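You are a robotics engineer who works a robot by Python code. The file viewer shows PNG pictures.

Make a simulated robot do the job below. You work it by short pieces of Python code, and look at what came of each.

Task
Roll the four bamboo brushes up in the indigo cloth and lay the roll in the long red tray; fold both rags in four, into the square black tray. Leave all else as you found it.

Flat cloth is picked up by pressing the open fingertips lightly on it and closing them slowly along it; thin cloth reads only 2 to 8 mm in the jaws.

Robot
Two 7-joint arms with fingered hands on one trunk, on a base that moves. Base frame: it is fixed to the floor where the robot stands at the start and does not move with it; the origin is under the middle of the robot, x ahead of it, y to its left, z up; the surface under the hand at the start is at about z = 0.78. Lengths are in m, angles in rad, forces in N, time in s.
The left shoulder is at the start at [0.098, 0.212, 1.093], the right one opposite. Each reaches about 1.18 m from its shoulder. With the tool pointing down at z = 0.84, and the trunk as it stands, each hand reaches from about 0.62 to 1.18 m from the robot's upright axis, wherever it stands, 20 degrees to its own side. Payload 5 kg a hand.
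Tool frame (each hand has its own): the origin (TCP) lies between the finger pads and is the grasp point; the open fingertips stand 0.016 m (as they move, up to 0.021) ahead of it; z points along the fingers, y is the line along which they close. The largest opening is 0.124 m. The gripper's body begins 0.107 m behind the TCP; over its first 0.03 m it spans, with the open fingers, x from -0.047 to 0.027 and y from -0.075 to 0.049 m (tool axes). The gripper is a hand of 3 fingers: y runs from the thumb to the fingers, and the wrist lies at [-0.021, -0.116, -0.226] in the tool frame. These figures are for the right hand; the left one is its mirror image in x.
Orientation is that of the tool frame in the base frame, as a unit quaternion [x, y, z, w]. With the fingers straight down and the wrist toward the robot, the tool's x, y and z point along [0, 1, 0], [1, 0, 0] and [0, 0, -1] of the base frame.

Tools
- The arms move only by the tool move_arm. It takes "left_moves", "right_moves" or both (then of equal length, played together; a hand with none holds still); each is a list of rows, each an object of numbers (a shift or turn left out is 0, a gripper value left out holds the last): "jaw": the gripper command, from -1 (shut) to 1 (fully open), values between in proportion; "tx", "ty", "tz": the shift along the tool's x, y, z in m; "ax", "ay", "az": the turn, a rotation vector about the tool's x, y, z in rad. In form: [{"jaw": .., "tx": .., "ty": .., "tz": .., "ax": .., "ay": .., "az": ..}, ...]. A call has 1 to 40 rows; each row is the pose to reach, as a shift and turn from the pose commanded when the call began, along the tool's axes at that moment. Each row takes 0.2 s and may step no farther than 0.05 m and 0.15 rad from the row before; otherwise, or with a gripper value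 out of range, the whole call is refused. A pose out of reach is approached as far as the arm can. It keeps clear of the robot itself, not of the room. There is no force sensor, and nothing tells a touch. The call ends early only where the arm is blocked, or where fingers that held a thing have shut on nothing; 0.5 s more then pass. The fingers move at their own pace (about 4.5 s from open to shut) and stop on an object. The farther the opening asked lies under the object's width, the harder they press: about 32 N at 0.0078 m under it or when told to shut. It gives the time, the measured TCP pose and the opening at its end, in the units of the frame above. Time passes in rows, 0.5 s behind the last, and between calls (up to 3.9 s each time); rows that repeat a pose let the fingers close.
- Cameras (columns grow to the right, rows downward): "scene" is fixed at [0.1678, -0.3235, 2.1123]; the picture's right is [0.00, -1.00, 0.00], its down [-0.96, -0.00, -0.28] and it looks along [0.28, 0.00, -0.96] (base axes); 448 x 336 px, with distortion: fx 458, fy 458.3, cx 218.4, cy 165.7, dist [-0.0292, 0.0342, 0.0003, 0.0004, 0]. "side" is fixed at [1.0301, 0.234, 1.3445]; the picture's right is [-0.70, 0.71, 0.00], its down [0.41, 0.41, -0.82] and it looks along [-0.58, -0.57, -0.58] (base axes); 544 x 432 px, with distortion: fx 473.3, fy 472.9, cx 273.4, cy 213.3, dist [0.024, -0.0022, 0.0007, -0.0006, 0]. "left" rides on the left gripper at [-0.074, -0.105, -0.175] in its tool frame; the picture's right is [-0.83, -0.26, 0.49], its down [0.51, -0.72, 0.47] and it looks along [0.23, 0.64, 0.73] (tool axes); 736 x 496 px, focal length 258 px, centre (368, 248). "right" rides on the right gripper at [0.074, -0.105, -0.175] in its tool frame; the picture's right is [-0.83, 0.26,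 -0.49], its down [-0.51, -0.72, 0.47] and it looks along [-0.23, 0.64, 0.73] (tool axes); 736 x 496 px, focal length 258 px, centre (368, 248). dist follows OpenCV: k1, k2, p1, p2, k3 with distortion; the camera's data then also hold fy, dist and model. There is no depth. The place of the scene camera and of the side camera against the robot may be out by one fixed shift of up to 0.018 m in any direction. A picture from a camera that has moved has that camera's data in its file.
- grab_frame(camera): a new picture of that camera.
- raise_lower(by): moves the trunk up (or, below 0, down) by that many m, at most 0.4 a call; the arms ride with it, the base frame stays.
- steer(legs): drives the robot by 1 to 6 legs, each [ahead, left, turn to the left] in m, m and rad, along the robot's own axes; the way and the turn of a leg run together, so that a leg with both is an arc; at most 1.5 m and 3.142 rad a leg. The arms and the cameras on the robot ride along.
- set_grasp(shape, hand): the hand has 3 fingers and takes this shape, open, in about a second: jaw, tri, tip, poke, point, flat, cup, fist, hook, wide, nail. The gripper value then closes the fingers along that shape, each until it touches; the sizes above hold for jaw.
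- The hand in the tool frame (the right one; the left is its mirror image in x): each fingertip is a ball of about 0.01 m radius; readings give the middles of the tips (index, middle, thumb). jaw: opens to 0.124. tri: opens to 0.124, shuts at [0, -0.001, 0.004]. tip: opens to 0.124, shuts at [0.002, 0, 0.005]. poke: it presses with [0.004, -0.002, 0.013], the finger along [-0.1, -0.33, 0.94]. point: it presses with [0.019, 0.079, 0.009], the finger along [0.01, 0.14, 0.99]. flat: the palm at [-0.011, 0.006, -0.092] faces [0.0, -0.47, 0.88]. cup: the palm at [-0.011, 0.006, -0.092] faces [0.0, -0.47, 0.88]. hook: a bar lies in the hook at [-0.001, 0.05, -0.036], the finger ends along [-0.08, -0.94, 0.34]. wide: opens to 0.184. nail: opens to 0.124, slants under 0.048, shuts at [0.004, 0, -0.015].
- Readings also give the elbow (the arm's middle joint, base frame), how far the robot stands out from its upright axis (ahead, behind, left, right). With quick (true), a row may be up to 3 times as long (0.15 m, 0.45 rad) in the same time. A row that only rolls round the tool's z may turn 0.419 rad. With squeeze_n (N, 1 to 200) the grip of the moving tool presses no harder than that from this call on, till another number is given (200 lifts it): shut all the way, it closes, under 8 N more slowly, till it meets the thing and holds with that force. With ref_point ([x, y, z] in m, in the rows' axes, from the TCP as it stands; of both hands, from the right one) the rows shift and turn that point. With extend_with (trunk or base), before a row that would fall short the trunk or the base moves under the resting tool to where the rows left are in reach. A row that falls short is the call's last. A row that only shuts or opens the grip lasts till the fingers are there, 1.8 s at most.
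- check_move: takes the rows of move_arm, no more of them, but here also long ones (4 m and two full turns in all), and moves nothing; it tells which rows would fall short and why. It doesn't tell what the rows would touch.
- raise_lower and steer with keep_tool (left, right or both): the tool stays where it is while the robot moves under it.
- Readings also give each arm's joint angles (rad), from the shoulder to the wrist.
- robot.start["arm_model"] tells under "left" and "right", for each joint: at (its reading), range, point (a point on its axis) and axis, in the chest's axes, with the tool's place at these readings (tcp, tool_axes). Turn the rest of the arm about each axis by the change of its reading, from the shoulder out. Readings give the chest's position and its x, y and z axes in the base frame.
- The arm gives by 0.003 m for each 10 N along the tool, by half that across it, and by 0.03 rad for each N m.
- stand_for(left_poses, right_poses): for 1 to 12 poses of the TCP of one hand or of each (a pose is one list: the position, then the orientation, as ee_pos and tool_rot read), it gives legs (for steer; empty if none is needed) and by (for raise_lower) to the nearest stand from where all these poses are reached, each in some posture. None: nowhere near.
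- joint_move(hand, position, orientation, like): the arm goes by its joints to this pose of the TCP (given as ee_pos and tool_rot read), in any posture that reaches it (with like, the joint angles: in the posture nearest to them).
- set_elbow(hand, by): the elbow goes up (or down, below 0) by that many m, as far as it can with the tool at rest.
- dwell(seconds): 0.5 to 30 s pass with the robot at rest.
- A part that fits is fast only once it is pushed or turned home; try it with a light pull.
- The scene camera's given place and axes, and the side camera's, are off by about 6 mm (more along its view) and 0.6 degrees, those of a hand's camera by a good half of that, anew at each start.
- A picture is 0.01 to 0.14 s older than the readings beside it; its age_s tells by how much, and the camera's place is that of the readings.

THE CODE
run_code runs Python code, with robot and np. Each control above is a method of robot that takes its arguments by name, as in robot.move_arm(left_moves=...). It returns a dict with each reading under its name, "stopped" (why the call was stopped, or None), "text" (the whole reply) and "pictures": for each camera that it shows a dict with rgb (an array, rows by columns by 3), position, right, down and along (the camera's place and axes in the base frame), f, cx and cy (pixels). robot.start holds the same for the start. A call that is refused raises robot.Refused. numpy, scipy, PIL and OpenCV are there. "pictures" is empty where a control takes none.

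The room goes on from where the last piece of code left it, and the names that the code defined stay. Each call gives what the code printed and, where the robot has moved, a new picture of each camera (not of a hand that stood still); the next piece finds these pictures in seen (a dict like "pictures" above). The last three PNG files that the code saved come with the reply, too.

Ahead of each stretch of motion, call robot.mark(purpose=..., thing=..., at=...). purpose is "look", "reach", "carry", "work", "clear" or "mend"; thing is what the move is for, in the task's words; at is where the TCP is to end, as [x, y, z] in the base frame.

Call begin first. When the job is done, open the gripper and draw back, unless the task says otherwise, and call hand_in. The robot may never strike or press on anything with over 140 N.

Request:
begin()

```text
The code runs in /workdir/runs/start0.
t: 0.0
left_ee_pos: [0.748, -0.0542, 1.0094]
left_tool_rot: [0.705, 0.709, 0.001, 0.002]
left_width: 0.1238
left_shape: jaw
left_fingertips: [[-0.0096, 0.0713, 0.0039], [0.0157, 0.0718, 0.0052], [-0.0004, -0.0721, 0.0021]]
left_joint angles: [2.238, 0.443, -1.312, 1.871, 1.04, -1.7, 1.326]
left_elbow: [0.544, 0.3861, 1.1198]
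right_ee_pos: [0.5002, -0.6808, 0.9192]
right_tool_rot: [0.707, 0.707, 0.0, -0.004]
right_width: 0.1238
right_shape: jaw
right_fingertips: [[0.0092, 0.0712, 0.0045], [-0.0164, 0.0718, 0.0058], [0.0, -0.0715, 0.0022]]
right_joint angles: [1.283, 2.136, -0.967, 1.962, 2.021, -0.578, -0.161]
right_elbow: [-0.0279, -0.632, 1.2878]
trunk travel left (down, up): [-0.282, 0.282]
robot x, y, heading: [-0.0007, -0.0016, 0.003]
stands out: [0.84, 0.3, 0.46, 0.78]
chest position: [0.0815, 0.0001, 1.1046]
chest axes: [[0.8107, 0.0001, -0.5854], [-0.0001, 1.0, 0.0], [0.5854, 0.0001, 0.8107]]
at 0 s; pictures: scene, right, left, side
```

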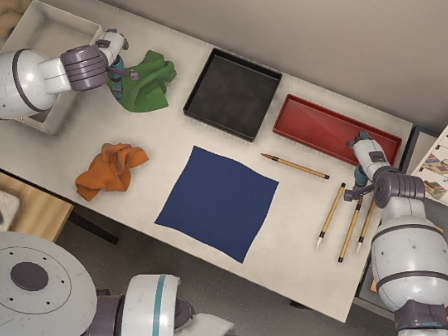

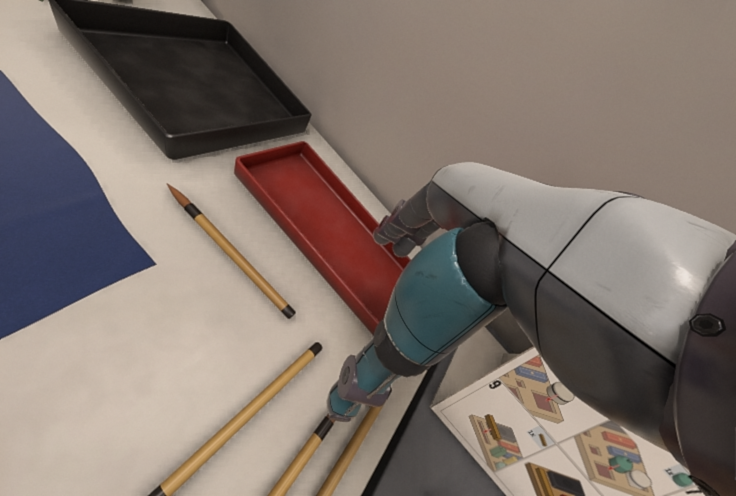

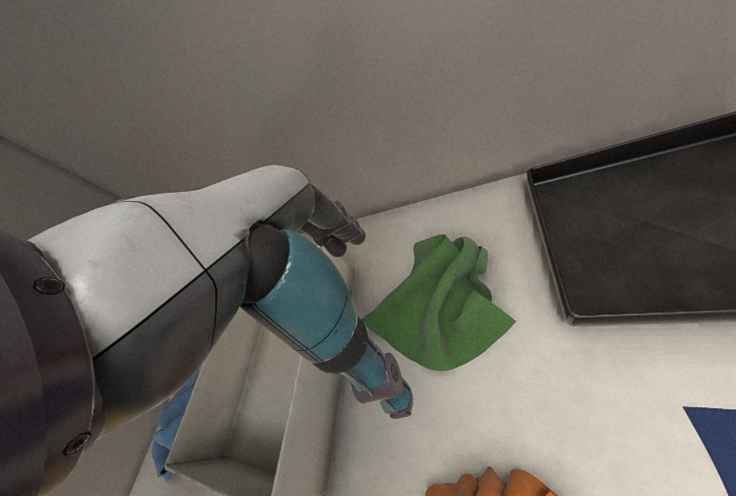

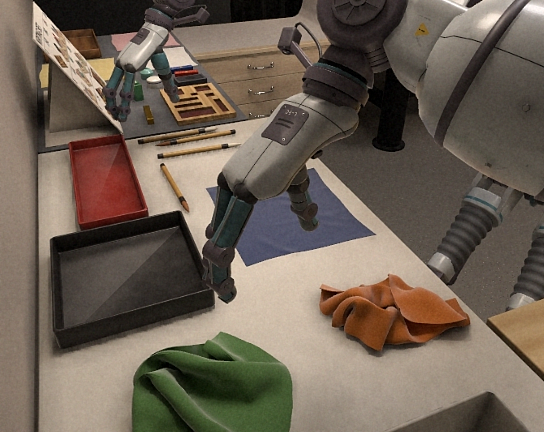

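```python
import cv2, json
from PIL import Image
print(robot.start.keys())
for k,v in robot.start.items():
    if k not in('pictures','text'): print(k, v)
P=robot.start['pictures']
for c in P:
    print(c,{k:(v if k!='rgb' else v.shape) for k,v in P[c].items()})
def save(name,img,s=1):
    im=cv2.resize(img,None,fx=s,fy=s,interpolation=cv2.INTER_CUBIC)
    Image.fromarray(im).save(name)
save('scene.png',P['scene']['rgb'],3)
save('side.png',P['side']['rgb'],2.5)
import os; print(os.getcwd(), os.listdir('.'))
```

```text
dict_keys(['stopped', 'text', 't', 'left_ee_pos', 'left_tool_rot', 'left_width', 'left_shape', 'left_fingertips', 'left_joint angles', 'left_elbow', 'right_ee_pos', 'right_tool_rot', 'right_width', 'right_shape', 'right_fingertips', 'right_joint angles', 'right_elbow', 'trunk travel left (down, up)', 'robot x, y, heading', 'stands out', 'chest position', 'chest axes', 'pictures', 'arm_model'])
stopped None
t 0.0
left_ee_pos [0.748, -0.0542, 1.0094]
left_tool_rot [0.705, 0.709, 0.001, 0.002]
left_width 0.1238
left_shape jaw
left_fingertips [[-0.0096, 0.0713, 0.0039], [0.0157, 0.0718, 0.0052], [-0.0004, -0.0721, 0.0021]]
left_joint angles [2.238, 0.443, -1.312, 1.871, 1.04, -1.7, 1.326]
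left_elbow [0.544, 0.3861, 1.1198]
right_ee_pos [0.5002, -0.6808, 0.9192]
right_tool_rot [0.707, 0.707, 0.0, -0.004]
right_width 0.1238
right_shape jaw
right_fingertips [[0.0092, 0.0712, 0.0045], [-0.0164, 0.0718, 0.0058], [0.0, -0.0715, 0.0022]]
right_joint angles [1.283, 2.136, -0.967, 1.962, 2.021, -0.578, -0.161]
right_elbow [-0.0279, -0.632, 1.2878]
trunk travel left (down, up) [-0.282, 0.282]
robot x, y, heading [-0.0007, -0.0016, 0.003]
stands out [0.84, 0.3, 0.46, 0.78]
chest position [0.0815, 0.0001, 1.1046]
chest axes [[0.8107, 0.0001, -0.5854], [-0.0001, 1.0, 0.0], [0.5854, 0.0001, 0.8107]]
arm_model {'left': {'at': [2.23734, 0.44349, -1.31266, 1.87169, 1.04057, -1.70013, 1.32628], 'range': [[-1.15192, 2.96706], [-0.40143, 2.56563], [-2.56563, 2.56563], [0.03491, 2.51327], [-2.86234, 2.86234], [-2.00713, 2.00713], [-3.00197, 3.00197]], 'point': [[0.02, 0.1279, 0.0], [0.02, 0.2117, 0.0], [0.1219, 0.2733, 0.0802], [0.3657, 0.3856, 0.2836], [0.3848, 0.2552, 0.3459], [0.3698, -0.0335, 0.4273], [0.4224, -0.0333, 0.4113]], 'axis': [[0.0, -1.0, 0.0], [-0.6183, 0.0, 0.7859], [-0.7099, -0.4291, -0.5585], [0.6839, -0.2306, -0.6922], [0.0498, 0.9613, -0.2711], [-0.2821, -0.2469, -0.9271], [-0.9565, -0.0024, 0.2917]], 'slides': [False, False, False, False, False, False, False], 'tcp': [0.5962, -0.0544, 0.3132], 'tool_axes': [[-0.0037, 1.0, -0.004], [0.8086, 0.0054, 0.5883], [0.5884, -0.0011, -0.8086]]}, 'right': {'at': [1.28317, 2.13593, -0.96726, 1.96175, 2.02092, -0.57788, -0.16092], 'range': [[-1.15192, 2.96706], [-0.40143, 2.56563], [-2.56563, 2.56563], [0.03491, 2.51327], [-2.86234, 2.86234], [-2.00713, 2.00713], [-3.00197, 3.00197]], 'point': [[0.02, -0.128, 0.0], [0.02, -0.2117, 0.0], [-0.0537, -0.3329, 0.0218], [-0.1959, -0.6316, 0.0851], [-0.0659, -0.6778, 0.132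], [0.2227, -0.7036, 0.211], [0.2752, -0.7033, 0.1945]], 'axis': [[0.0, -1.0, 0.0], [-0.2836, 0.0, -0.9589], [-0.5135, -0.8445, 0.1519], [-0.2261, 0.3039, 0.9255], [0.961, -0.0858, 0.2629], [-0.0451, -0.9866, -0.1571], [0.954, 0.0042, -0.2998]], 'slides': [False, False, False, False, False, False, False], 'tcp': [0.448, -0.681, 0.095], 'tool_axes': [[-0.003, 1.0, 0.0043], [0.8136, -0.0001, 0.5815], [0.5815, 0.0053, -0.8136]]}}
scene {'position': array([ 0.1678, -0.3235,  2.1123]), 'right': array([ 0.0015, -1.    ,  0.    ]), 'down': array([-0.9607, -0.0014, -0.2775]), 'along': array([ 2.775e-01,  4.000e-04, -9.607e-01]), 'f': 458.0, 'cx': 218.4, 'cy': 165.7, 'fy': 458.3, 'dist': array([-0.0292,  0.0342,  0.0003,  0.0004,  0.    ]), 'model': 'radial', 'age_s': 0.118, 'rgb': (336, 448, 3)}
right {'position': array([ 0.3964, -0.6084,  1.0942]), 'right': array([ 0.2621, -0.834 ,  0.4856]), 'down': array([-0.7244, -0.5025, -0.4721]), 'along': array([ 0.6377, -0.228 , -0.7358]), 'f': 257.6, 'cx': 368.0, 'cy': 248.0, 'age_s': 0.129, 'rgb': (496, 736, 3)}
left {'position': array([ 0.6428, -0.1284,  1.1825]), 'right': array([-0.2565, -0.8309, -0.4937]), 'down': array([-0.7212,  0.5046, -0.4746]), 'along': array([ 0.6434,  0.2344, -0.7287]), 'f': 257.6, 'cx': 368.0, 'cy': 248.0, 'age_s': 0.115, 'rgb': (496, 736, 3)}
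side {'position': array([1.0301, 0.234 , 1.3445]), 'right': array([-0.7016,  0.7126,  0.    ]), 'down': array([ 0.4115,  0.4051, -0.8164]), 'along': array([-0.5818, -0.5728, -0.5774]), 'f': 473.3, 'cx': 273.4, 'cy': 213.3, 'fy': 472.9, 'dist': array([ 0.024 , -0.0022,  0.0007, -0.0006,  0.    ]), 'model': 'radial', 'age_s': 0.13, 'rgb': (432, 544, 3)}
/workdir/runs/start0 ['now.json', '.link', '.new', '.mark', 'scene.png', '.shown', 'printed.txt', 'pics', 'side.png']
at 0 s; pictures: scene.png, side.png
```

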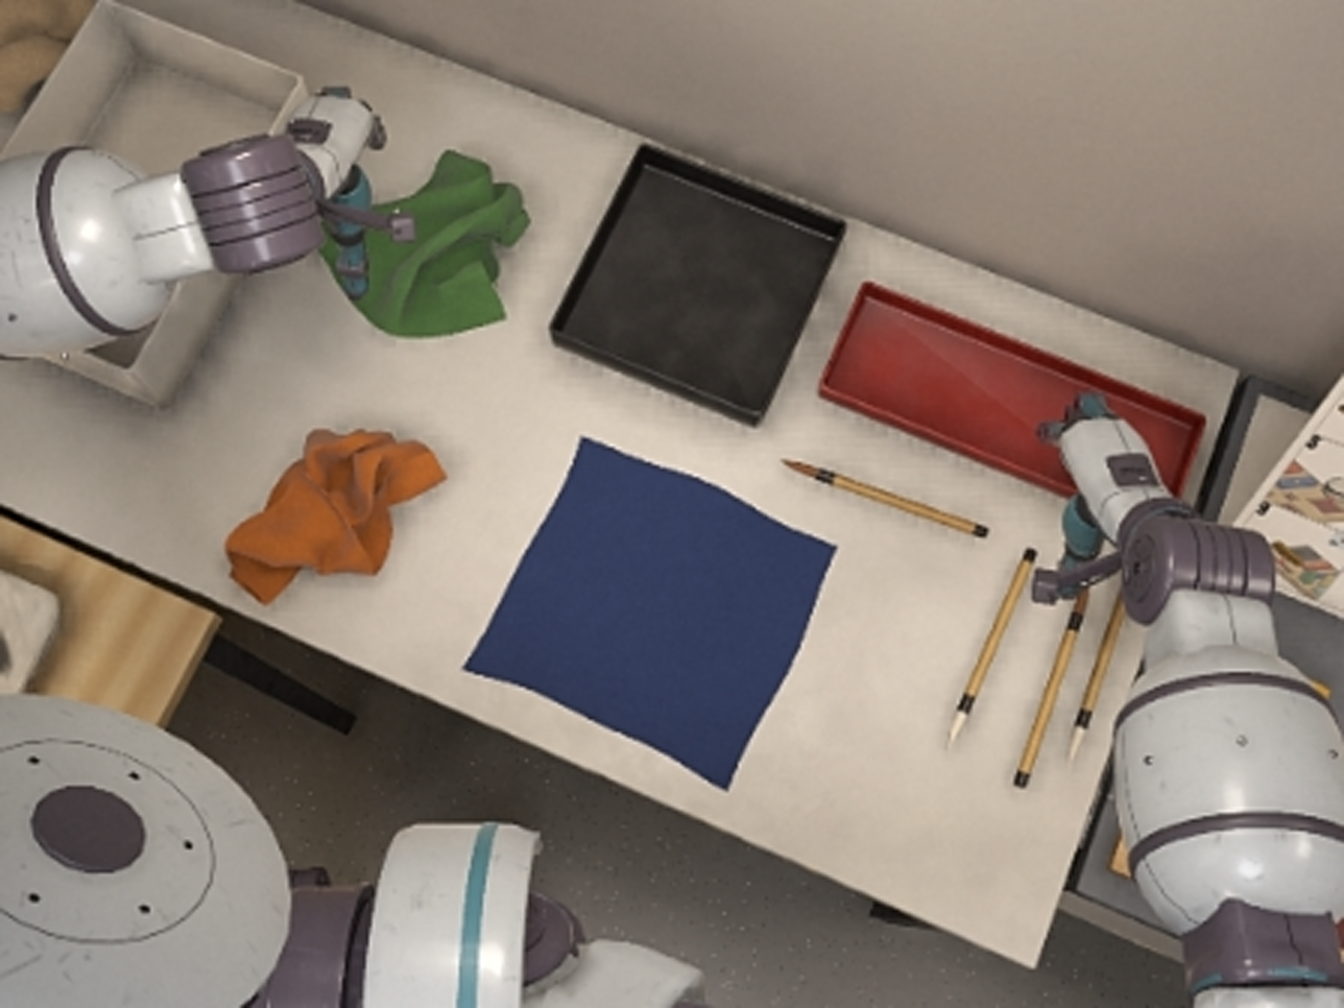

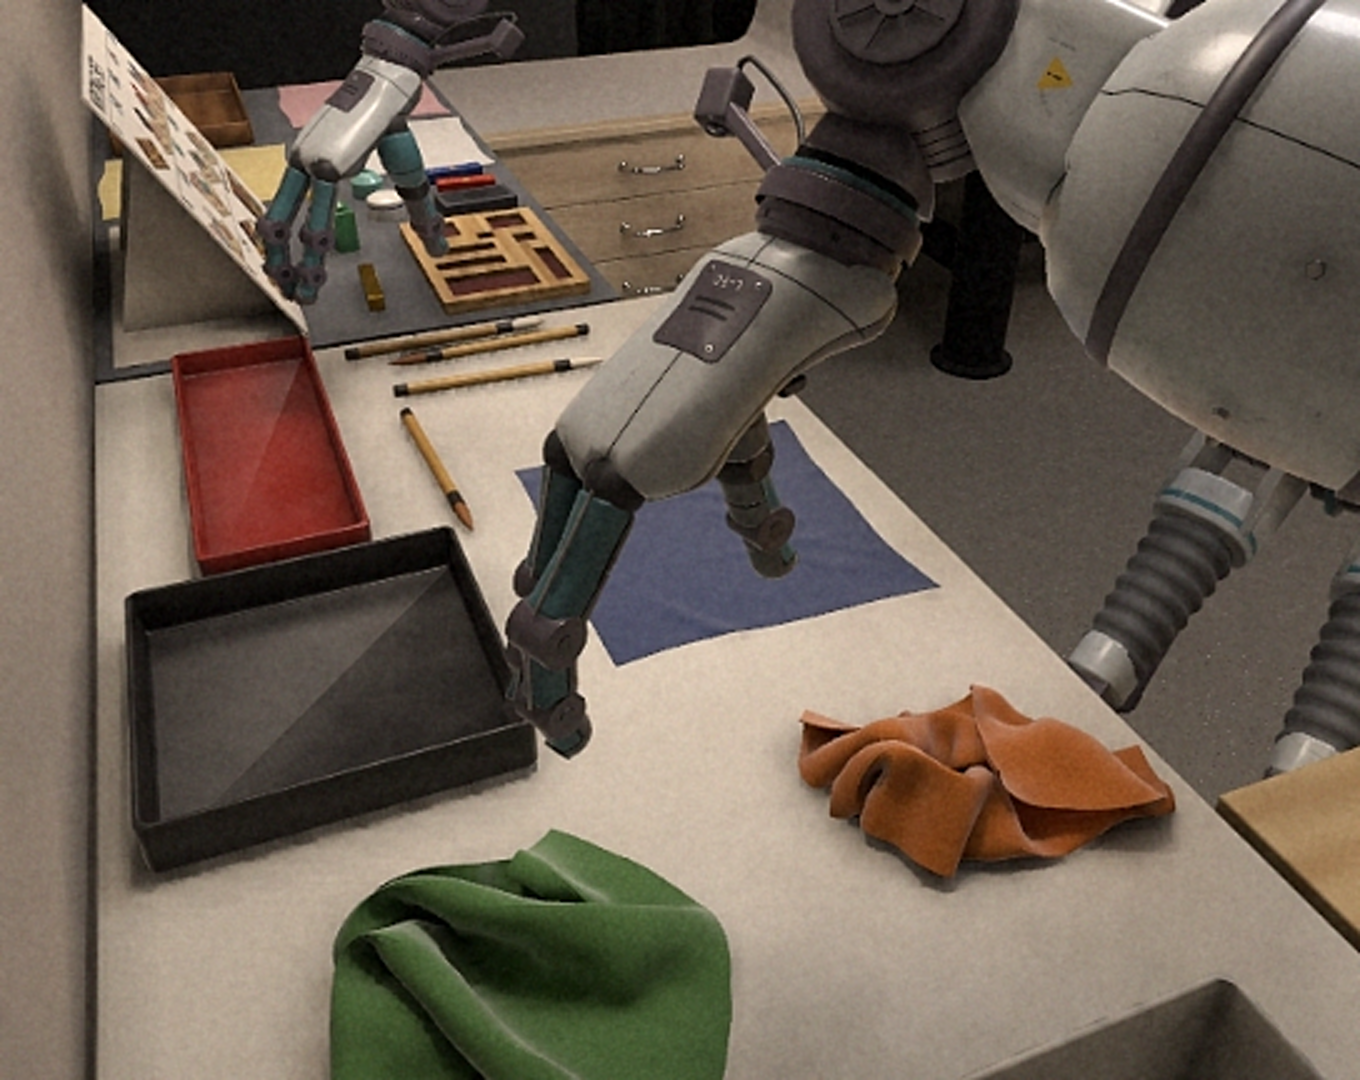

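```python
from scipy.spatial.transform import Rotation as Rot
np.set_printoptions(precision=4,suppress=True,linewidth=160)
def Kof(c):
    return np.array([[c['f'],0,c['cx']],[0,c.get('fy',c['f']),c['cy']],[0,0,1.]])
def Rof(c): return np.array([c['right'],c['down'],c['along']])
def ray(c,u,v):
    p=cv2.undistortPoints(np.array([[[u,v]]],float),Kof(c),np.array(c.get('dist',np.zeros(5)),float))[0,0]
    d=Rof(c).T@np.array([p[0],p[1],1.]); return np.array(c['position']),d/np.linalg.norm(d)
def onz(c,u,v,z=0.78):
    o,d=ray(c,u,v); return o+d*(z-o[2])/d[2]
def proj(c,X):
    X=np.atleast_2d(np.array(X,float)); Xc=(X-c['position'])@Rof(c).T
    uv,_=cv2.projectPoints(Xc,np.zeros(3),np.zeros(3),Kof(c),np.array(c.get('dist',np.zeros(5)),float))
    return uv[:,0,:]
def tri(*obs):
    A=np.zeros((3,3));b=np.zeros(3);rs=[]
    for c,u,v in obs:
        o,d=ray(c,u,v);M=np.eye(3)-np.outer(d,d);A+=M;b+=M@o;rs.append((o,M))
    X=np.linalg.solve(A,b); return X,[round(float(np.linalg.norm(M@(X-o))),4) for o,M in rs]
def s3(u,v,s=3): return ((u+.5)/s-.5,(v+.5)/s-.5)
S=P['scene'];D=P['side'];L=P['left'];R=P['right']
print('cloth FL',tri((S,*s3(582,437)),(D,*s3(617,664,2.5)),(L,683,407)))
print('cloth FR',tri((S,*s3(837,547)),(D,*s3(514,471,2.5)),(R,156,264)))
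print('cloth NL',tri((S,*s3(464,668)),(D,*s3(940,587,2.5))))
print('cloth NR',tri((S,*s3(728,790)),(D,*s3(783,420,2.5))))
for n,uv in dict(FL=(582,437),FR=(837,547),NL=(464,668),NR=(728,790),tabNR=(1034,968),tabFR=(1240,372),tabN=(0,503),tabF=(300,3)).items():
    print(n,onz(S,*s3(*uv)))
print('L',onz(L,683,407),'R',onz(R,156,264))
print('side',[onz(D,*s3(*uv,2.5)) for uv in [(617,664),(514,471),(940,587),(783,420)]])
save('l.png',L['rgb'],2); save('r.png',R['rgb'],2)
```

```text
cloth FL (array([ 0.6145, -0.2448,  0.7844]), [0.0028, 0.0019, 0.0012])
cloth FR (array([ 0.4995, -0.499 ,  0.7842]), [0.0043, 0.0022, 0.0051])
cloth NL (array([ 0.3782, -0.1342,  0.7835]), [0.0024, 0.0024])
cloth NR (array([ 0.2629, -0.3907,  0.7815]), [0.0012, 0.0012])
FL [ 0.6175 -0.247   0.78  ]
FR [ 0.5021 -0.5037  0.78  ]
NL [ 0.38   -0.1357  0.78  ]
NR [ 0.2637 -0.3917  0.78  ]
tabNR [ 0.1026 -0.6718  0.78  ]
tabFR [ 0.6902 -0.9304  0.78  ]
tabN [0.5466 0.3423 0.78  ]
tabF [1.1354 0.0815 0.78  ]
L [ 0.6142 -0.2448  0.78  ] R [ 0.4981 -0.4932  0.78  ]
side [array([ 0.6098, -0.2473,  0.78  ]), array([ 0.4984, -0.5028,  0.78  ]), array([ 0.3728, -0.1345,  0.78  ]), array([ 0.2603, -0.3913,  0.78  ])]
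at 0 s; pictures: l.png, r.png
```

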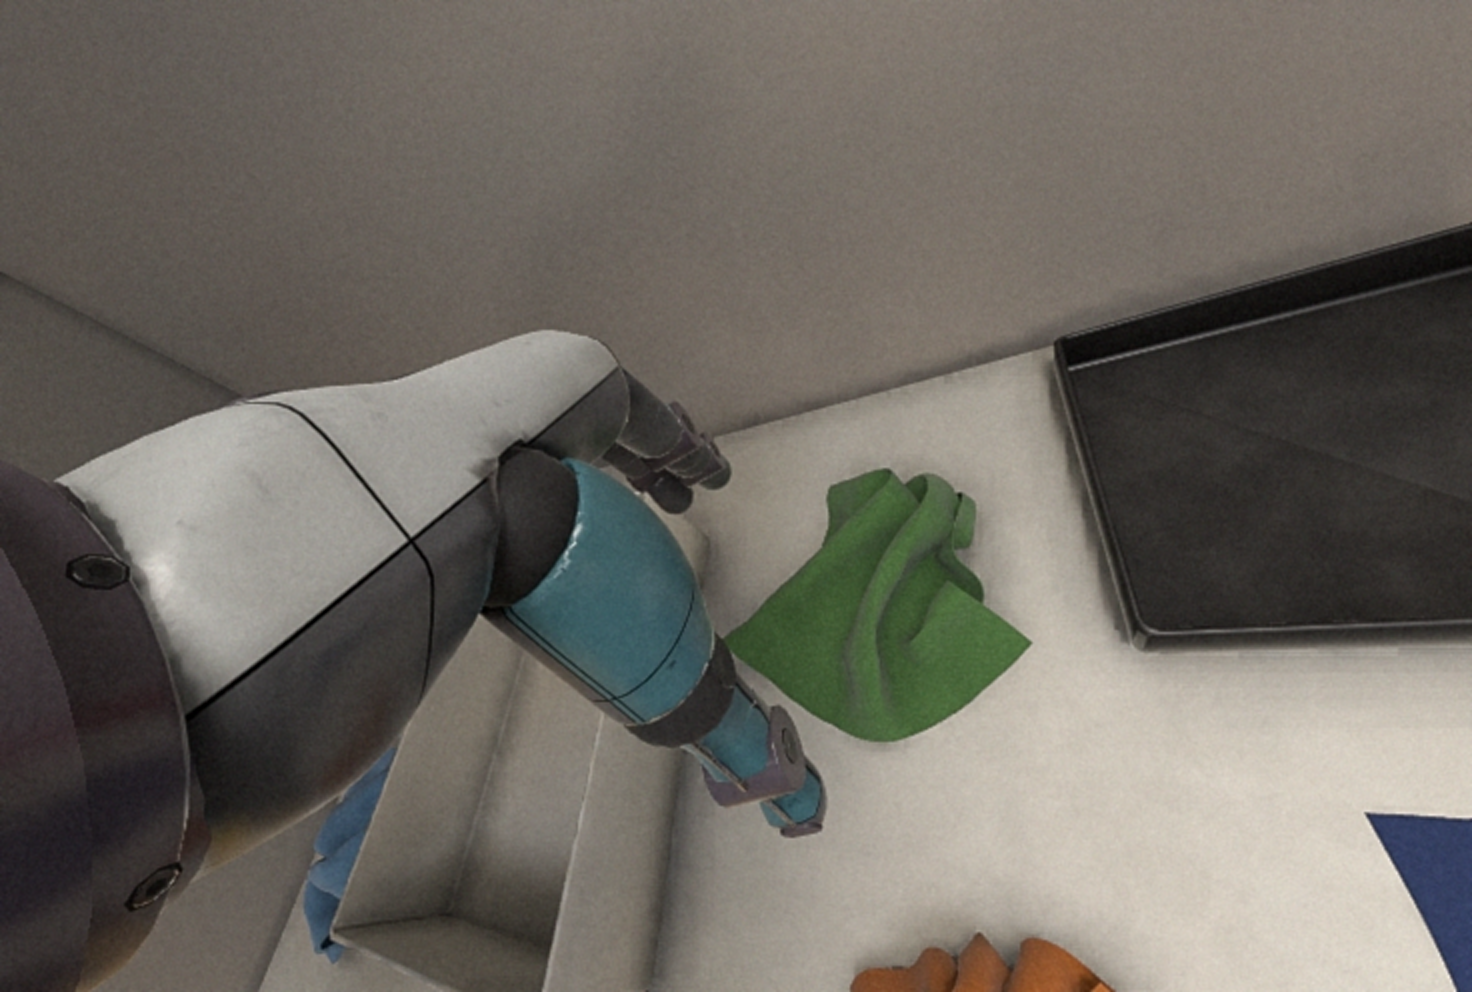

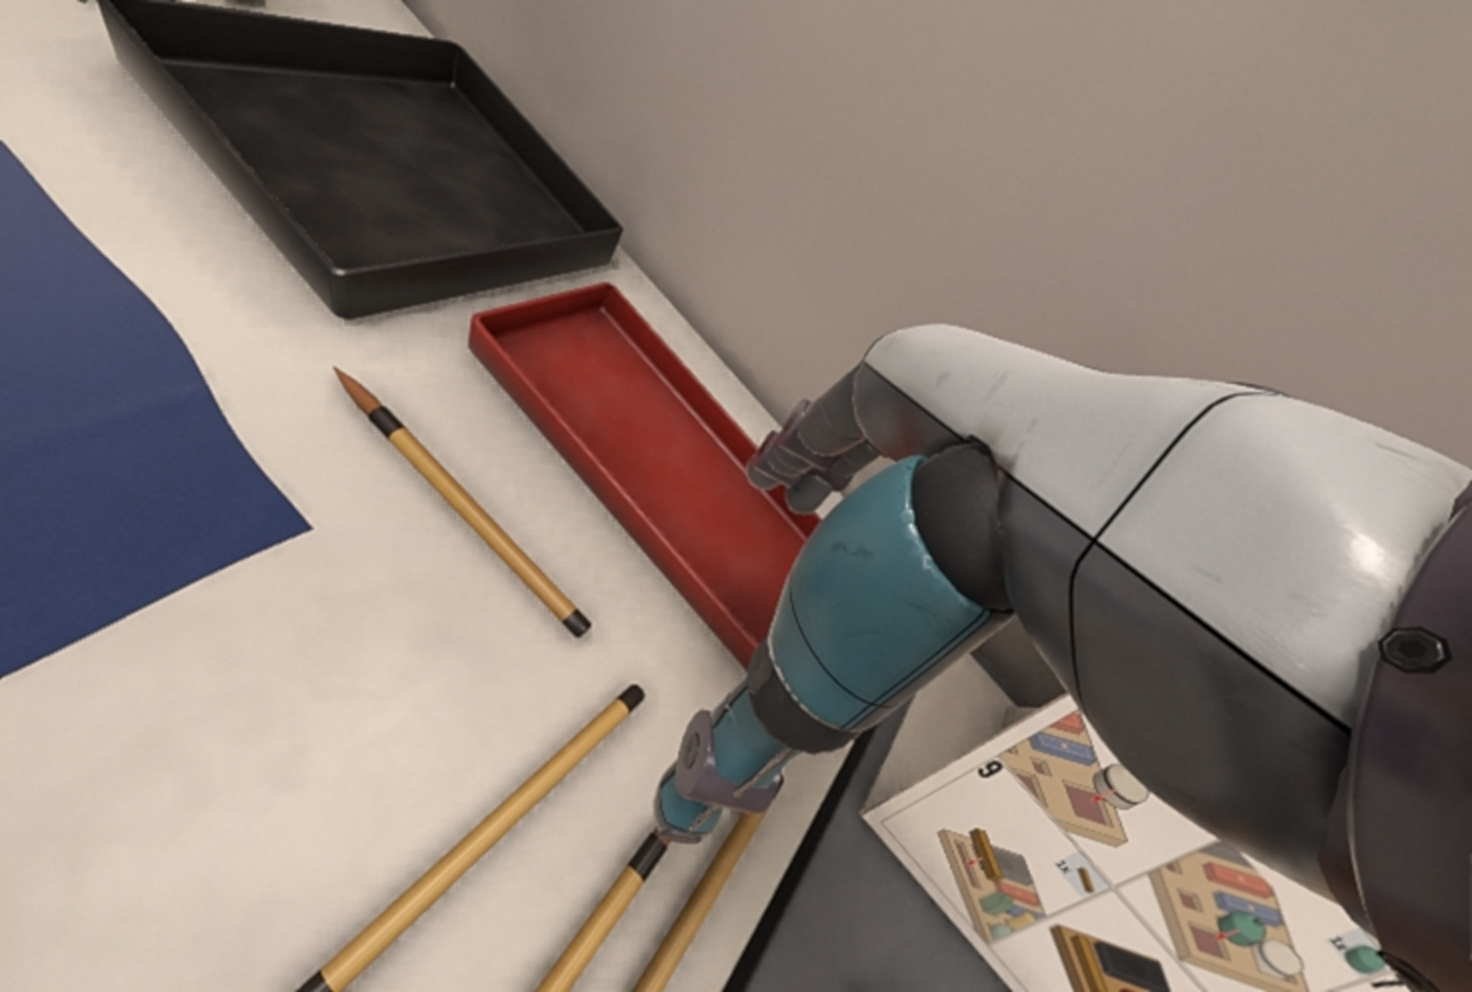

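```python
TH=-0.413
RT=Rot.from_euler('z',TH).as_matrix()   # table->base
def t2b(p): return RT@np.array(p,float)
def b2t(p): return RT.T@np.array(p,float)
def ortho(c,xr=(0.25,1.1),yr=(-0.75,0.7),z=0.781,res=0.001,grid=0.05,name=None,gain=1.0):
    xs=np.arange(xr[1],xr[0],-res); ys=np.arange(yr[1],yr[0],-res)
    Y,X=np.meshgrid(ys,xs)
    W=np.stack([X,Y,np.full_like(X,z)],-1).reshape(-1,3)@RT.T
    Xc=(W-c['position'])@Rof(c).T
    x=Xc[:,0]/Xc[:,2];y=Xc[:,1]/Xc[:,2]
    k=np.array(c.get('dist',np.zeros(5)),float);r2=x*x+y*y
    f=1+k[0]*r2+k[1]*r2*r2
    xd=x*f+2*k[2]*x*y+k[3]*(r2+2*x*x);yd=y*f+k[2]*(r2+2*y*y)+2*k[3]*x*y
    u=c['f']*xd+c['cx'];v=c.get('fy',c['f'])*yd+c['cy']
    u[Xc[:,2]<0.01]=-99
    im=cv2.remap(c['rgb'],u.reshape(X.shape).astype(np.float32),v.reshape(X.shape).astype(np.float32),cv2.INTER_CUBIC)
    im=np.clip(im.astype(float)*gain,0,255).astype(np.uint8)
    if grid:
        ov=im.copy()
        for gx in np.arange(np.ceil(xr[0]/grid)*grid,xr[1],grid):
            r=int(round((xr[1]-gx)/res));cv2.line(ov,(0,r),(im.shape[1],r),(0,255,255),1)
        for gy in np.arange(np.ceil(yr[0]/grid)*grid,yr[1],grid):
            q=int(round((yr[1]-gy)/res));cv2.line(ov,(q,0),(q,im.shape[0]),(0,255,255),1)
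        im=cv2.addWeighted(ov,0.25,im,0.75,0)
        for gx in np.arange(np.ceil(xr[0]/grid)*grid,xr[1],grid):
            r=int(round((xr[1]-gx)/res));cv2.putText(im,'%.2f'%gx,(2,r-2),0,0.4,(255,0,0),1)
        for gy in np.arange(np.ceil(yr[0]/grid)*grid,yr[1],grid):
            q=int(round((yr[1]-gy)/res));cv2.putText(im,'%.2f'%gy,(q-14,12),0,0.38,(255,0,0),1)
    if name: Image.fromarray(im).save(name)
    return im
ortho(S,name='o1.png');ortho(D,name='o2.png');ortho(R,xr=(0.45,1.05),yr=(-0.7,0.1),res=0.0007,name='o3.png');
```

```text
at 0 s; pictures: o1.png, o2.png, o3.png
```

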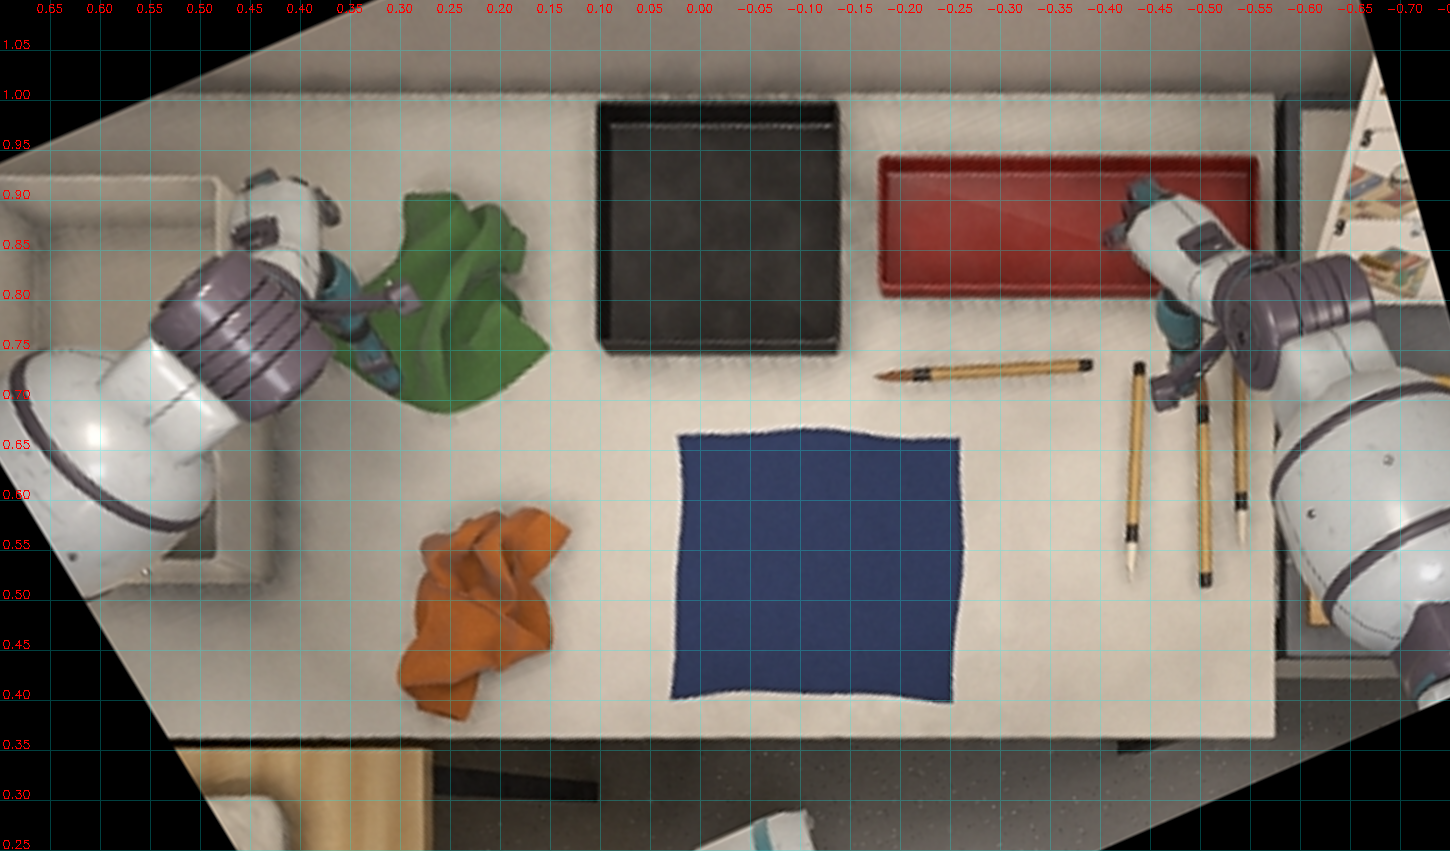

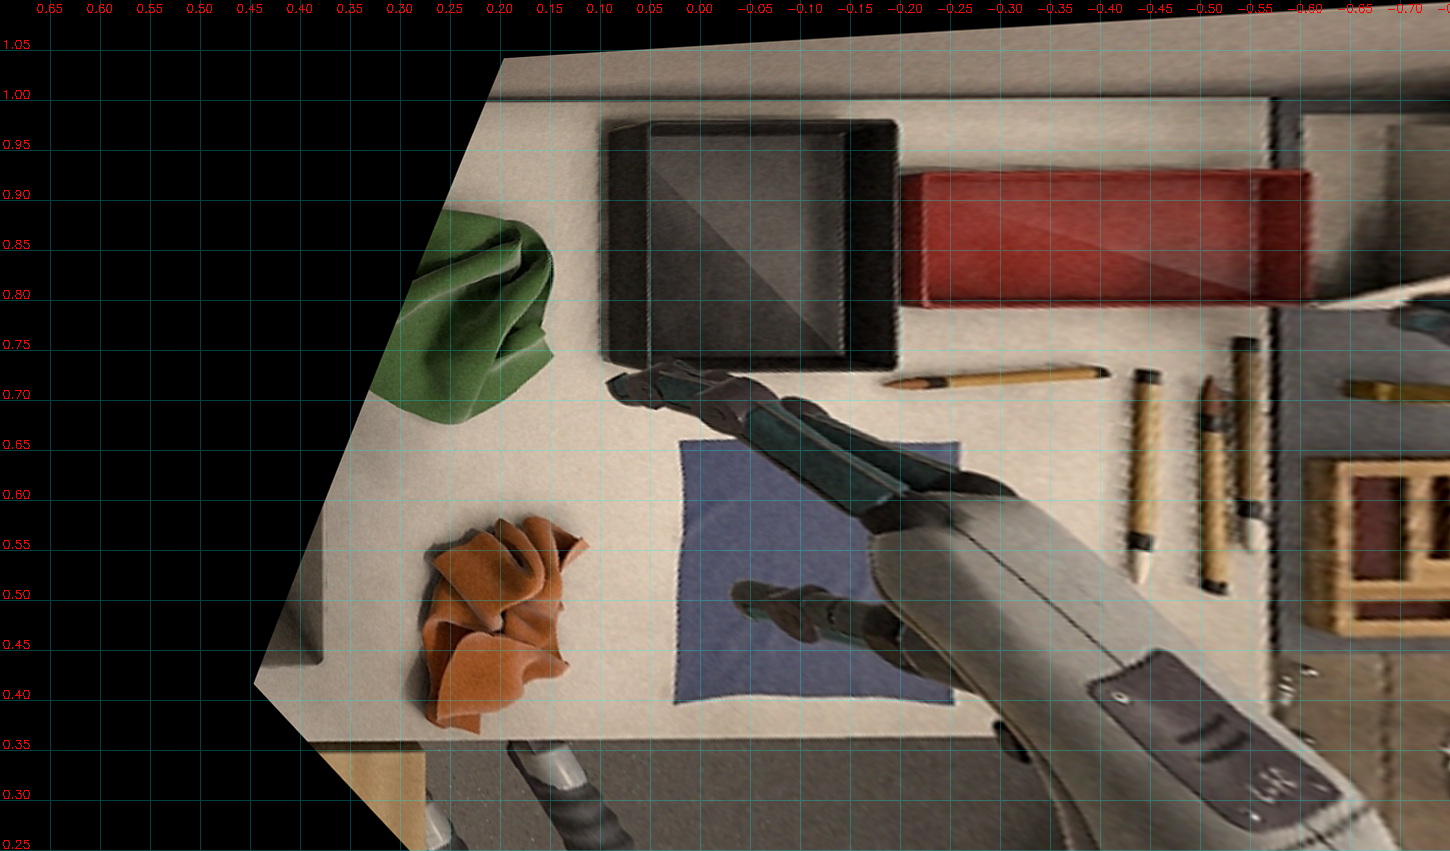

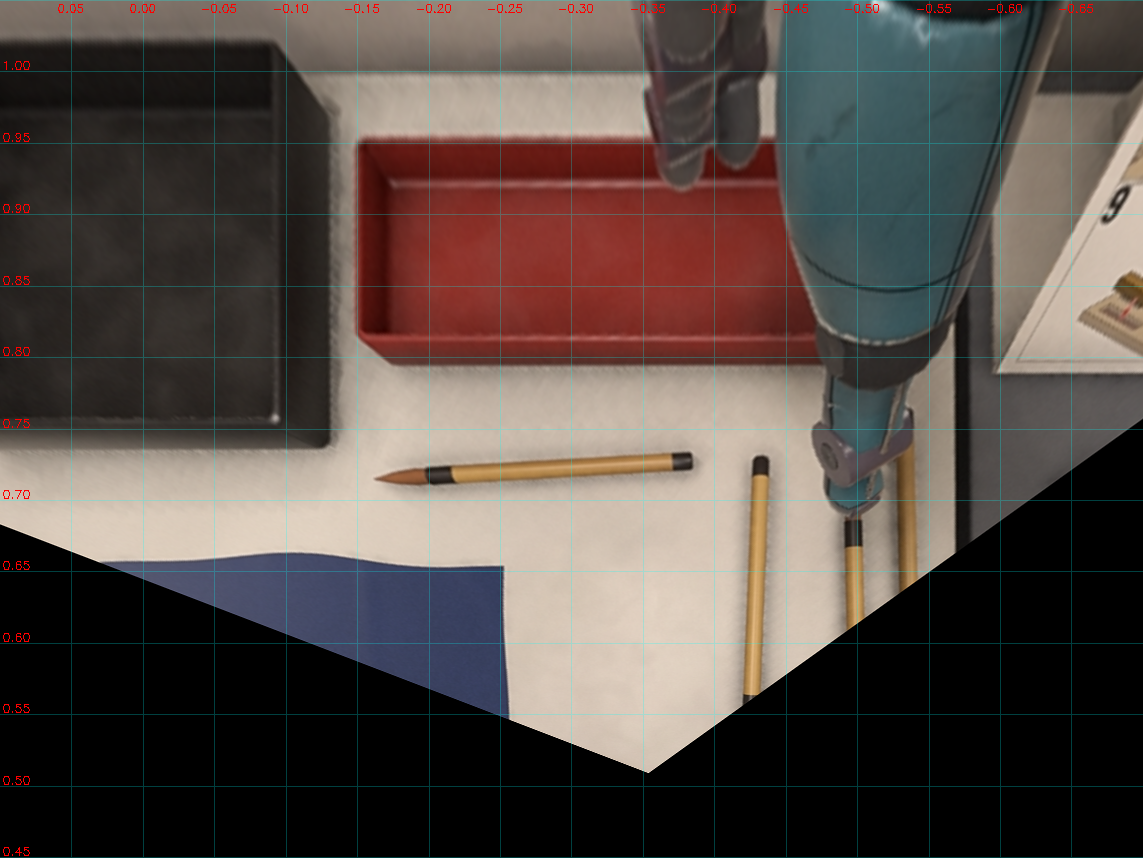

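```python
import time, shutil
print(os.cpu_count(), shutil.which('gcc'), shutil.which('cc'))
R0=np.array([[0,1,0],[1,0,0],[0,0,-1.]]).T   # columns: tool x,y,z
def ori(yaw=0,lean=0,tilt=0):
    # table-frame orientation; yaw about Z (deg), lean>0: wrist goes forward (along closing dir), tilt>0: wrist goes to the left
    return Rot.from_euler('z',yaw,degrees=True).as_matrix()@Rot.from_euler('y',lean,degrees=True).as_matrix()@Rot.from_euler('x',-tilt,degrees=True).as_matrix()@R0
def poseb(p,Rm): return list(map(float,t2b(p)))+list(map(float,Rot.from_matrix(RT@Rm).as_quat()))
z=0.80
tests={
 'brush':dict(right_poses=[poseb([.724,-.29,z],ori()),poseb([.63,-.43,z],ori(90)),poseb([.65,-.536,z],ori(90)),poseb([.47,-.115,z],ori())]),
 'roll':dict(right_poses=[poseb([.41,-.21,z],ori()),poseb([.66,-.21,z],ori()),poseb([.5,-.21,z],ori(0,50))],left_poses=[poseb([.41,-.01,z],ori()),poseb([.66,-.01,z],ori()),poseb([.5,-.01,z],ori(0,50))]),
 'tray':dict(right_poses=[poseb([.86,-.44,z],ori()),poseb([.64,-.2,z],ori())],left_poses=[poseb([.86,-.28,z],ori()),poseb([.64,-.04,z],ori())]),
}
for k,v in tests.items():
    r=robot.stand_for(**v); print(k,r['text'])
```

```text
2 None None
brush legs: [[-0.075, -0.075, 0.0]]
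by: 0.2
roll legs: [[-0.075, 0.0, 0.0], [0.0, 0.0, -0.262]]
by: 0.2
tray legs: [[0.0, -0.15, 0.0], [0.0, 0.0, -0.262]]
by: 0.0
at 0 s; pictures: scene, side
```

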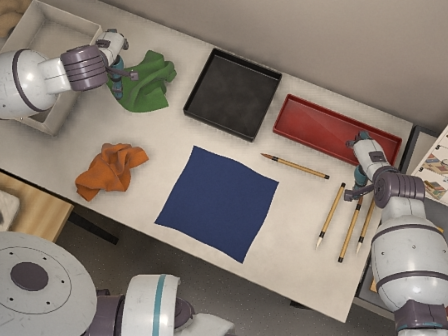

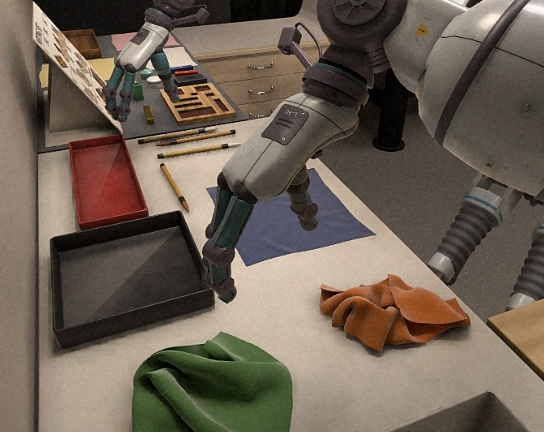

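```python
AM=robot.start['arm_model']
def rodr(a,t):
    K=np.array([[0,-a[2],a[1]],[a[2],0,-a[0]],[-a[1],a[0],0]]); return np.eye(3)+np.sin(t)*K+(1-np.cos(t))*K@K
def fk(h,q):
    m=AM[h];Rm=np.eye(3);t=np.zeros(3);pts=[];axs=[]
    for i in range(7):
        a=np.array(m['axis'][i]);a=a/np.linalg.norm(a);p=np.array(m['point'][i])
        pts.append(Rm@p+t);axs.append(Rm@a)
        Ri=rodr(a,q[i]-m['at'][i]); t=t+Rm@(p-Ri@p); Rm=Rm@Ri
    return Rm@np.array(m['tcp'])+t, Rm@np.array(m['tool_axes']).T, np.array(pts),np.array(axs)
def ik(h,p,Rm,q0,iters=80):
    rg=np.array(AM[h]['range']);lo=rg[:,0]+0.05;hi=rg[:,1]-0.05;q=np.clip(np.array(q0,float),lo,hi)
    for it in range(iters):
        x,Rc,pts,axs=fk(h,q)
        e=np.r_[p-x,0.3*Rot.from_matrix(Rm@Rc.T).as_rotvec()]
        if np.linalg.norm(e)<5e-4: return q,True
        J=np.r_[np.cross(axs,x-pts).T,0.3*axs.T]
        for _ in range(3):
            dq=J.T@np.linalg.solve(J@J.T+1e-3*np.eye(6),e)
            bad=((q<=lo+1e-6)&(dq<0))|((q>=hi-1e-6)&(dq>0))
            if not bad.any():break
            J[:,bad]=0
        q=np.clip(q+dq*min(1,0.3/np.abs(dq).max()),lo,hi)
    return q,False
for h in('left','right'):
    x,Rc,pts,axs=fk(h,AM[h]['at']);print(h,np.linalg.norm(pts[3]-pts[1]),np.linalg.norm(pts[5]-pts[3]),np.linalg.norm(pts[6]-pts[5]))
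    print(' in tool frame: wrist',Rc.T@(pts[5]-x),'flange',Rc.T@(pts[6]-x),'axis',Rc.T@axs[6])
def chest(base_t,yaw_t,cx,cz,pitch):
    Rz=Rot.from_euler('z',yaw_t).as_matrix()
    return np.array([base_t[0],base_t[1],0])+Rz@np.array([cx,0,cz]), Rz@Rot.from_euler('y',pitch).as_matrix()
def solve(h,p,Rm,ch,n=8,seed=0):
    rng=np.random.default_rng(seed);c,C=ch;out=[]
    rg=np.array(AM[h]['range'])
    for i in range(n):
        q0=AM[h]['at'] if i==0 else rng.uniform(rg[:,0],rg[:,1])
        q,ok=ik(h,C.T@(np.array(p)-c),C.T@Rm,q0)
        if ok: out.append((q,c+C@fk(h,q)[2][3]))
    return out
for bx in(-0.1,-0.2):
  for cz,pit,cx in((1.10,0.625,0.08),(1.3,0.3,0.05)):
    ch=chest((bx,-0.115),0,cx,cz,pit);print('stand',bx,cz)
    for nm,p,Rm in[('near',[.41,-.21,.8],ori()),('near-30',[.45,-.21,.8],ori(0,-30)),('near+50',[.5,-.21,.8],ori(0,50)),('tray',[.86,-.44,.82],ori()),('b4',[.65,-.536,.8],ori(90))]:
        o=solve('right',p,Rm,ch);print('  ',nm,len(o),*( [o[0][0].round(2),o[0][1].round(2)] if o else []))
```

```text
left 0.47976938209935827 0.44307032173234084 0.05497999636231344
 in tool frame: wrist [ 0.0213 -0.1158 -0.2255] flange [ 0.0214 -0.0827 -0.1816] axis [-0.     -0.6018 -0.7987]
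right 0.4797612218593746 0.4430132842252024 0.0550326266863576
 in tool frame: wrist [-0.0214 -0.1158 -0.2255] flange [-0.0214 -0.0827 -0.1816] axis [0.     0.6018 0.7987]
stand -0.1 1.1
   near 0
   near-30 0
   near+50 3 [-0.62  2.52  1.02  1.85  1.96 -1.27  1.04] [ 0.39 -0.58  1.2 ]
   tray 5 [-0.48  2.52  0.63  1.36  1.64 -0.52  0.77] [ 0.37 -0.59  1.24]
   b4 5 [ 1.58  1.   -0.75  1.39  1.83 -1.6  -1.27] [ 0.24 -0.72  0.95]
stand -0.1 1.3
   near 3 [ 0.9   0.83 -1.26  2.33  0.18 -1.51  1.35] [ 0.17 -0.66  1.01]
   near-30 1 [ 0.3   0.66 -0.84  2.27  2.53  1.15 -1.96] [-0.  -0.6  0.9]
   near+50 2 [ 0.98  0.46 -0.82  1.62 -2.19  1.94 -2.33] [ 0.26 -0.51  0.97]
   tray 5 [ 1.17  0.54 -0.72  1.09  0.67 -1.01  0.32] [ 0.31 -0.55  1.04]
   b4 5 [ 1.36  0.93 -1.3   1.11  2.04 -1.26 -1.6 ] [ 0.25 -0.69  1.15]
stand -0.2 1.1
   near 3 [-0.37  2.52  0.75  2.37  0.84 -1.06  1.97] [ 0.25 -0.59  1.29]
   near-30 2 [ 1.21  0.75 -0.96  2.44 -0.12 -1.53  1.14] [ 0.12 -0.63  0.79]
   near+50 1 [ 1.88  0.56 -1.21  1.54 -1.66  1.88 -2.19] [ 0.3  -0.55  0.97]
   tray 4 [ 2.43 -0.17  2.29  0.9  -1.72 -0.71 -0.82] [ 0.36 -0.27  1.17]
   b4 5 [ 1.74  0.76 -0.75  1.    1.67 -1.71 -1.41] [ 0.23 -0.64  0.95]
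stand -0.2 1.3
   near 3 [ 0.89  0.74 -1.08  2.12  0.27 -1.43  1.16] [ 0.09 -0.62  0.99]
   near-30 1 [ 1.08  0.8  -1.54  2.1  -0.39 -1.31  1.65] [ 0.12 -0.65  1.04]
   near+50 2 [ 1.11  0.33 -0.79  1.29 -2.26  1.91 -2.52] [ 0.22 -0.46  0.99]
   tray 3 [ 1.47  0.25 -0.71  0.33  0.77 -0.78 -0.04] [ 0.31 -0.42  1.14]
   b4 4 [ 1.45  0.61 -1.21  0.54  1.95 -1.44 -1.8 ] [ 0.25 -0.57  1.14]
at 0 s; pictures: none, as the robot has not moved
```

```python
def show(r,keys=('t','stopped','robot x, y, heading','chest position','trunk travel left (down, up)','stands out')):
    for k in keys: print(k,r.get(k))
    for h in('left','right'):
        print(h,'T',b2t(r[h+'_ee_pos']),'w',r[h+'_width'],'q',np.round(r[h+'_joint angles'],2),'elb',b2t(r[h+'_elbow']).round(2))
robot.mark(purpose='reach',thing='bamboo brushes',at=[0.5002,-0.6808,0.9192])
r=robot.raise_lower(by=0.2,keep_tool='both');show(r);print(r['chest axes'])
if not r['stopped']:
    r=robot.steer(legs=[[-0.125,-0.09,-0.416]],keep_tool='both');show(r);print(r['chest axes'],b2t(list(r['robot x, y, heading'][:2])+[0]))
last=r
```

```text
t 3.7
stopped None
robot x, y, heading [-0.0007, -0.0016, 0.003]
chest position [0.0394, 0.0001, 1.2991]
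trunk travel left (down, up) [-0.482, 0.082]
stands out [0.84, 0.26, 0.46, 0.79]
left T [0.7069 0.2506 1.0083] w 0.1238 q [ 1.84  0.46 -1.55  1.81  0.83 -1.44  1.4 ] elb [0.3  0.56 1.24]
right T [ 0.7317 -0.4232  0.9183] w 0.1238 q [ 0.96  1.86 -1.14  1.86  1.62 -0.34  0.08] elb [ 0.29 -0.62  1.39]
[[0.926, 0.0001, -0.3776], [-0.0001, 1.0, 0.0], [0.3776, 0.0001, 0.926]]
t 8.1
stopped None
robot x, y, heading [-0.1457, -0.0604, -0.419]
chest position [-0.1058, -0.0758, 1.2999]
trunk travel left (down, up) [-0.482, 0.082]
stands out [0.94, 0.26, 0.68, 0.65]
left T [0.707  0.2476 1.0097] w 0.1238 q [ 1.82  1.02 -1.52  1.73  0.88 -1.27  1.24] elb [0.24 0.49 1.26]
right T [ 0.7282 -0.4254  0.9196] w 0.1238 q [ 1.32  0.86 -0.92  1.52  1.11 -1.04  0.1 ] elb [ 0.23 -0.67  1.11]
[[0.8461, -0.3782, -0.3756], [0.4081, 0.9129, 0.0], [0.3429, -0.1533, 0.9268]] [-0.1092 -0.1138  0.    ]
at 8 s; pictures: scene, right, side
```

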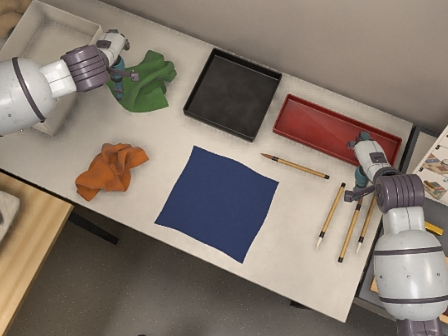

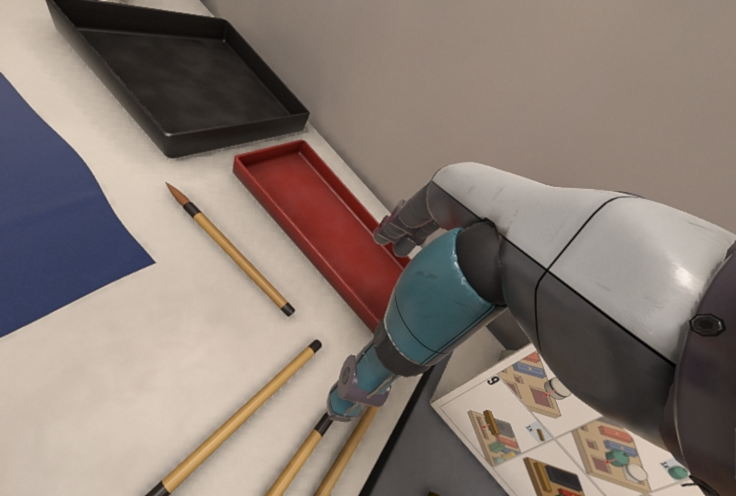

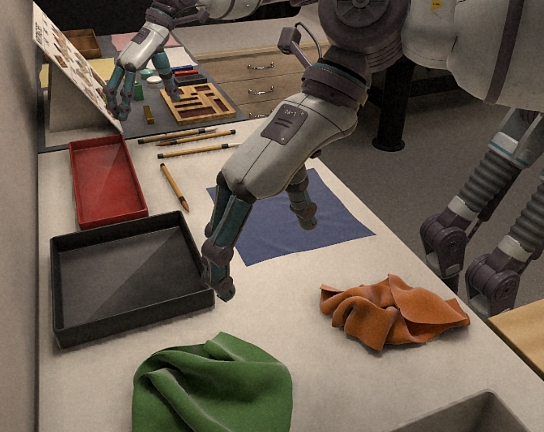

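```python
from scipy.spatial.transform import Slerp
def meas(r,h): return b2t(r[h+'_ee_pos']), RT.T@Rot.from_quat(r[h+'_tool_rot']).as_matrix()
cmd={h:meas(last,h) for h in('left','right')}
jawc={'left':1.0,'right':1.0}
def J(w): return float(np.clip(2*w/0.124-1,-1,1))
def slerp(Ra,Rb,s): return Rot.from_rotvec(Rot.from_matrix(Rb@Ra.T).as_rotvec()*s).as_matrix()@Ra
def ang(Ra,Rb): return np.linalg.norm(Rot.from_matrix(Rb@Ra.T).as_rotvec())
def line(a,b,n=None,v=0.04,w=0.13,ease=False):
    # a,b: (p,R,jaw)
    if n is None: n=max(1,int(np.ceil(max(np.linalg.norm(np.array(b[0])-a[0])/v,ang(a[1],b[1])/w)*(1.5 if ease else 1))))
    out=[]
    for i in range(1,n+1):
        s=i/n
        if ease: s=s*s*(3-2*s)
        out.append((np.array(a[0])*(1-s)+np.array(b[0])*s,slerp(a[1],b[1],s),b[2]))
    return out
def bez(a,ctrl,b,n=None,v=0.04,w=0.13,rs=(0,1),js=0):
    Pn=np.array([a[0]]+list(ctrl)+[b[0]],float)
    ts=np.linspace(0,1,400);Q=Pn[None].repeat(400,0)
    while Q.shape[1]>1: Q=Q[:,:-1]*(1-ts)[:,None,None]+Q[:,1:]*ts[:,None,None]
    Q=Q[:,0];sl=np.r_[0,np.cumsum(np.linalg.norm(np.diff(Q,axis=0),axis=1))];Lg=sl[-1]
    e=lambda s:0.55*s+0.45*s*s*(3-2*s)
    if n is None: n=max(2,int(np.ceil(1.23*max(Lg/v,ang(a[1],b[1])/w/(rs[1]-rs[0])))))
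    out=[]
    for i in range(1,n+1):
        s=e(i/n);p=np.array([np.interp(s*Lg,sl,Q[:,k]) for k in range(3)])
        sr=np.clip((s-rs[0])/(rs[1]-rs[0]),0,1)
        out.append((p,slerp(a[1],b[1],sr),b[2] if s>=js else a[2]))
    return out
def cur(h): return (cmd[h][0].copy(),cmd[h][1].copy(),jawc[h])
def torows(h,pl):
    p0,Rr=cmd[h];rows=[]
    for p,Rm,j in pl:
        d=Rr.T@(np.array(p)-p0);a=Rot.from_matrix(Rr.T@Rm).as_rotvec()
        rows.append(dict(jaw=float(j),tx=float(d[0]),ty=float(d[1]),tz=float(d[2]),ax=float(a[0]),ay=float(a[1]),az=float(a[2])))
    return rows
def pad(pls):
    n=max(len(v) for v in pls.values())
    return {h:list(v)+[v[-1]]*(n-len(v)) for h,v in pls.items()}
def chk(**pls):
    pls=pad(pls);n=len(next(iter(pls.values())))
    idx=list(range(n)) if n<=40 else list(np.linspace(0,n-1,40).round().astype(int))
    r=robot.check_move(**{h+'_moves':torows(h,[v[i] for i in idx]) for h,v in pls.items()});print('CHECK',r['text'][:700]);return r
def go(left=None,right=None,quiet=False,**kw):
    global last
    pls=pad({h:v for h,v in(('left',left),('right',right)) if v});n=len(next(iter(pls.values())))
    for i in range(0,n,40):
        part={h:v[i:i+40] for h,v in pls.items()}
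        r=robot.move_arm(**{h+'_moves':torows(h,v) for h,v in part.items()},**kw);last=r
        for h,v in part.items():
            jawc[h]=v[-1][2]
            cmd[h]=meas(r,h) if r['stopped'] else (np.array(v[-1][0],float),v[-1][1])
        if r['stopped']: print('STOPPED',r['stopped']);print(r['text']);break
    if not quiet:
        for h in pls:
            p,Rm=meas(r,h);print('t %.1f'%r['t'],h,'at',p,'err mm',((p-cmd[h][0])*1000).round(1),'rot',(Rot.from_matrix(Rm@cmd[h][1].T).as_rotvec()).round(3),'w',r[h+'_width'],'tips',r[h+'_fingertips'])
    return r
def mark(purpose,thing,pt): robot.mark(purpose=purpose,thing=thing,at=[float(x) for x in t2b(pt)])
def grab(c):
    return robot.grab_frame(camera=c)['pictures'][c]
def avg(c,n=6):
    ps=[grab(c) for i in range(n)];p=dict(ps[-1]);p['rgb']=np.mean([q['rgb'].astype(float) for q in ps],0).round().astype(np.uint8);return p
def onzt(c,u,v,z=0.78): return b2t(onz(c,u,v,z))
def projt(c,X): return proj(c,np.atleast_2d(X)@RT.T)
S=avg('scene');D=avg('side');R=avg('right')
kw=dict(xr=(0.45,0.8),yr=(-0.6,-0.1),z=0.787,res=0.0005)
a=ortho(S,**kw,name='o1.png');b=ortho(D,**kw,name='o2.png');c=ortho(R,**kw,name='o3.png')
```

```text
at 8 s; pictures: o1.png, o2.png, o3.png
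```

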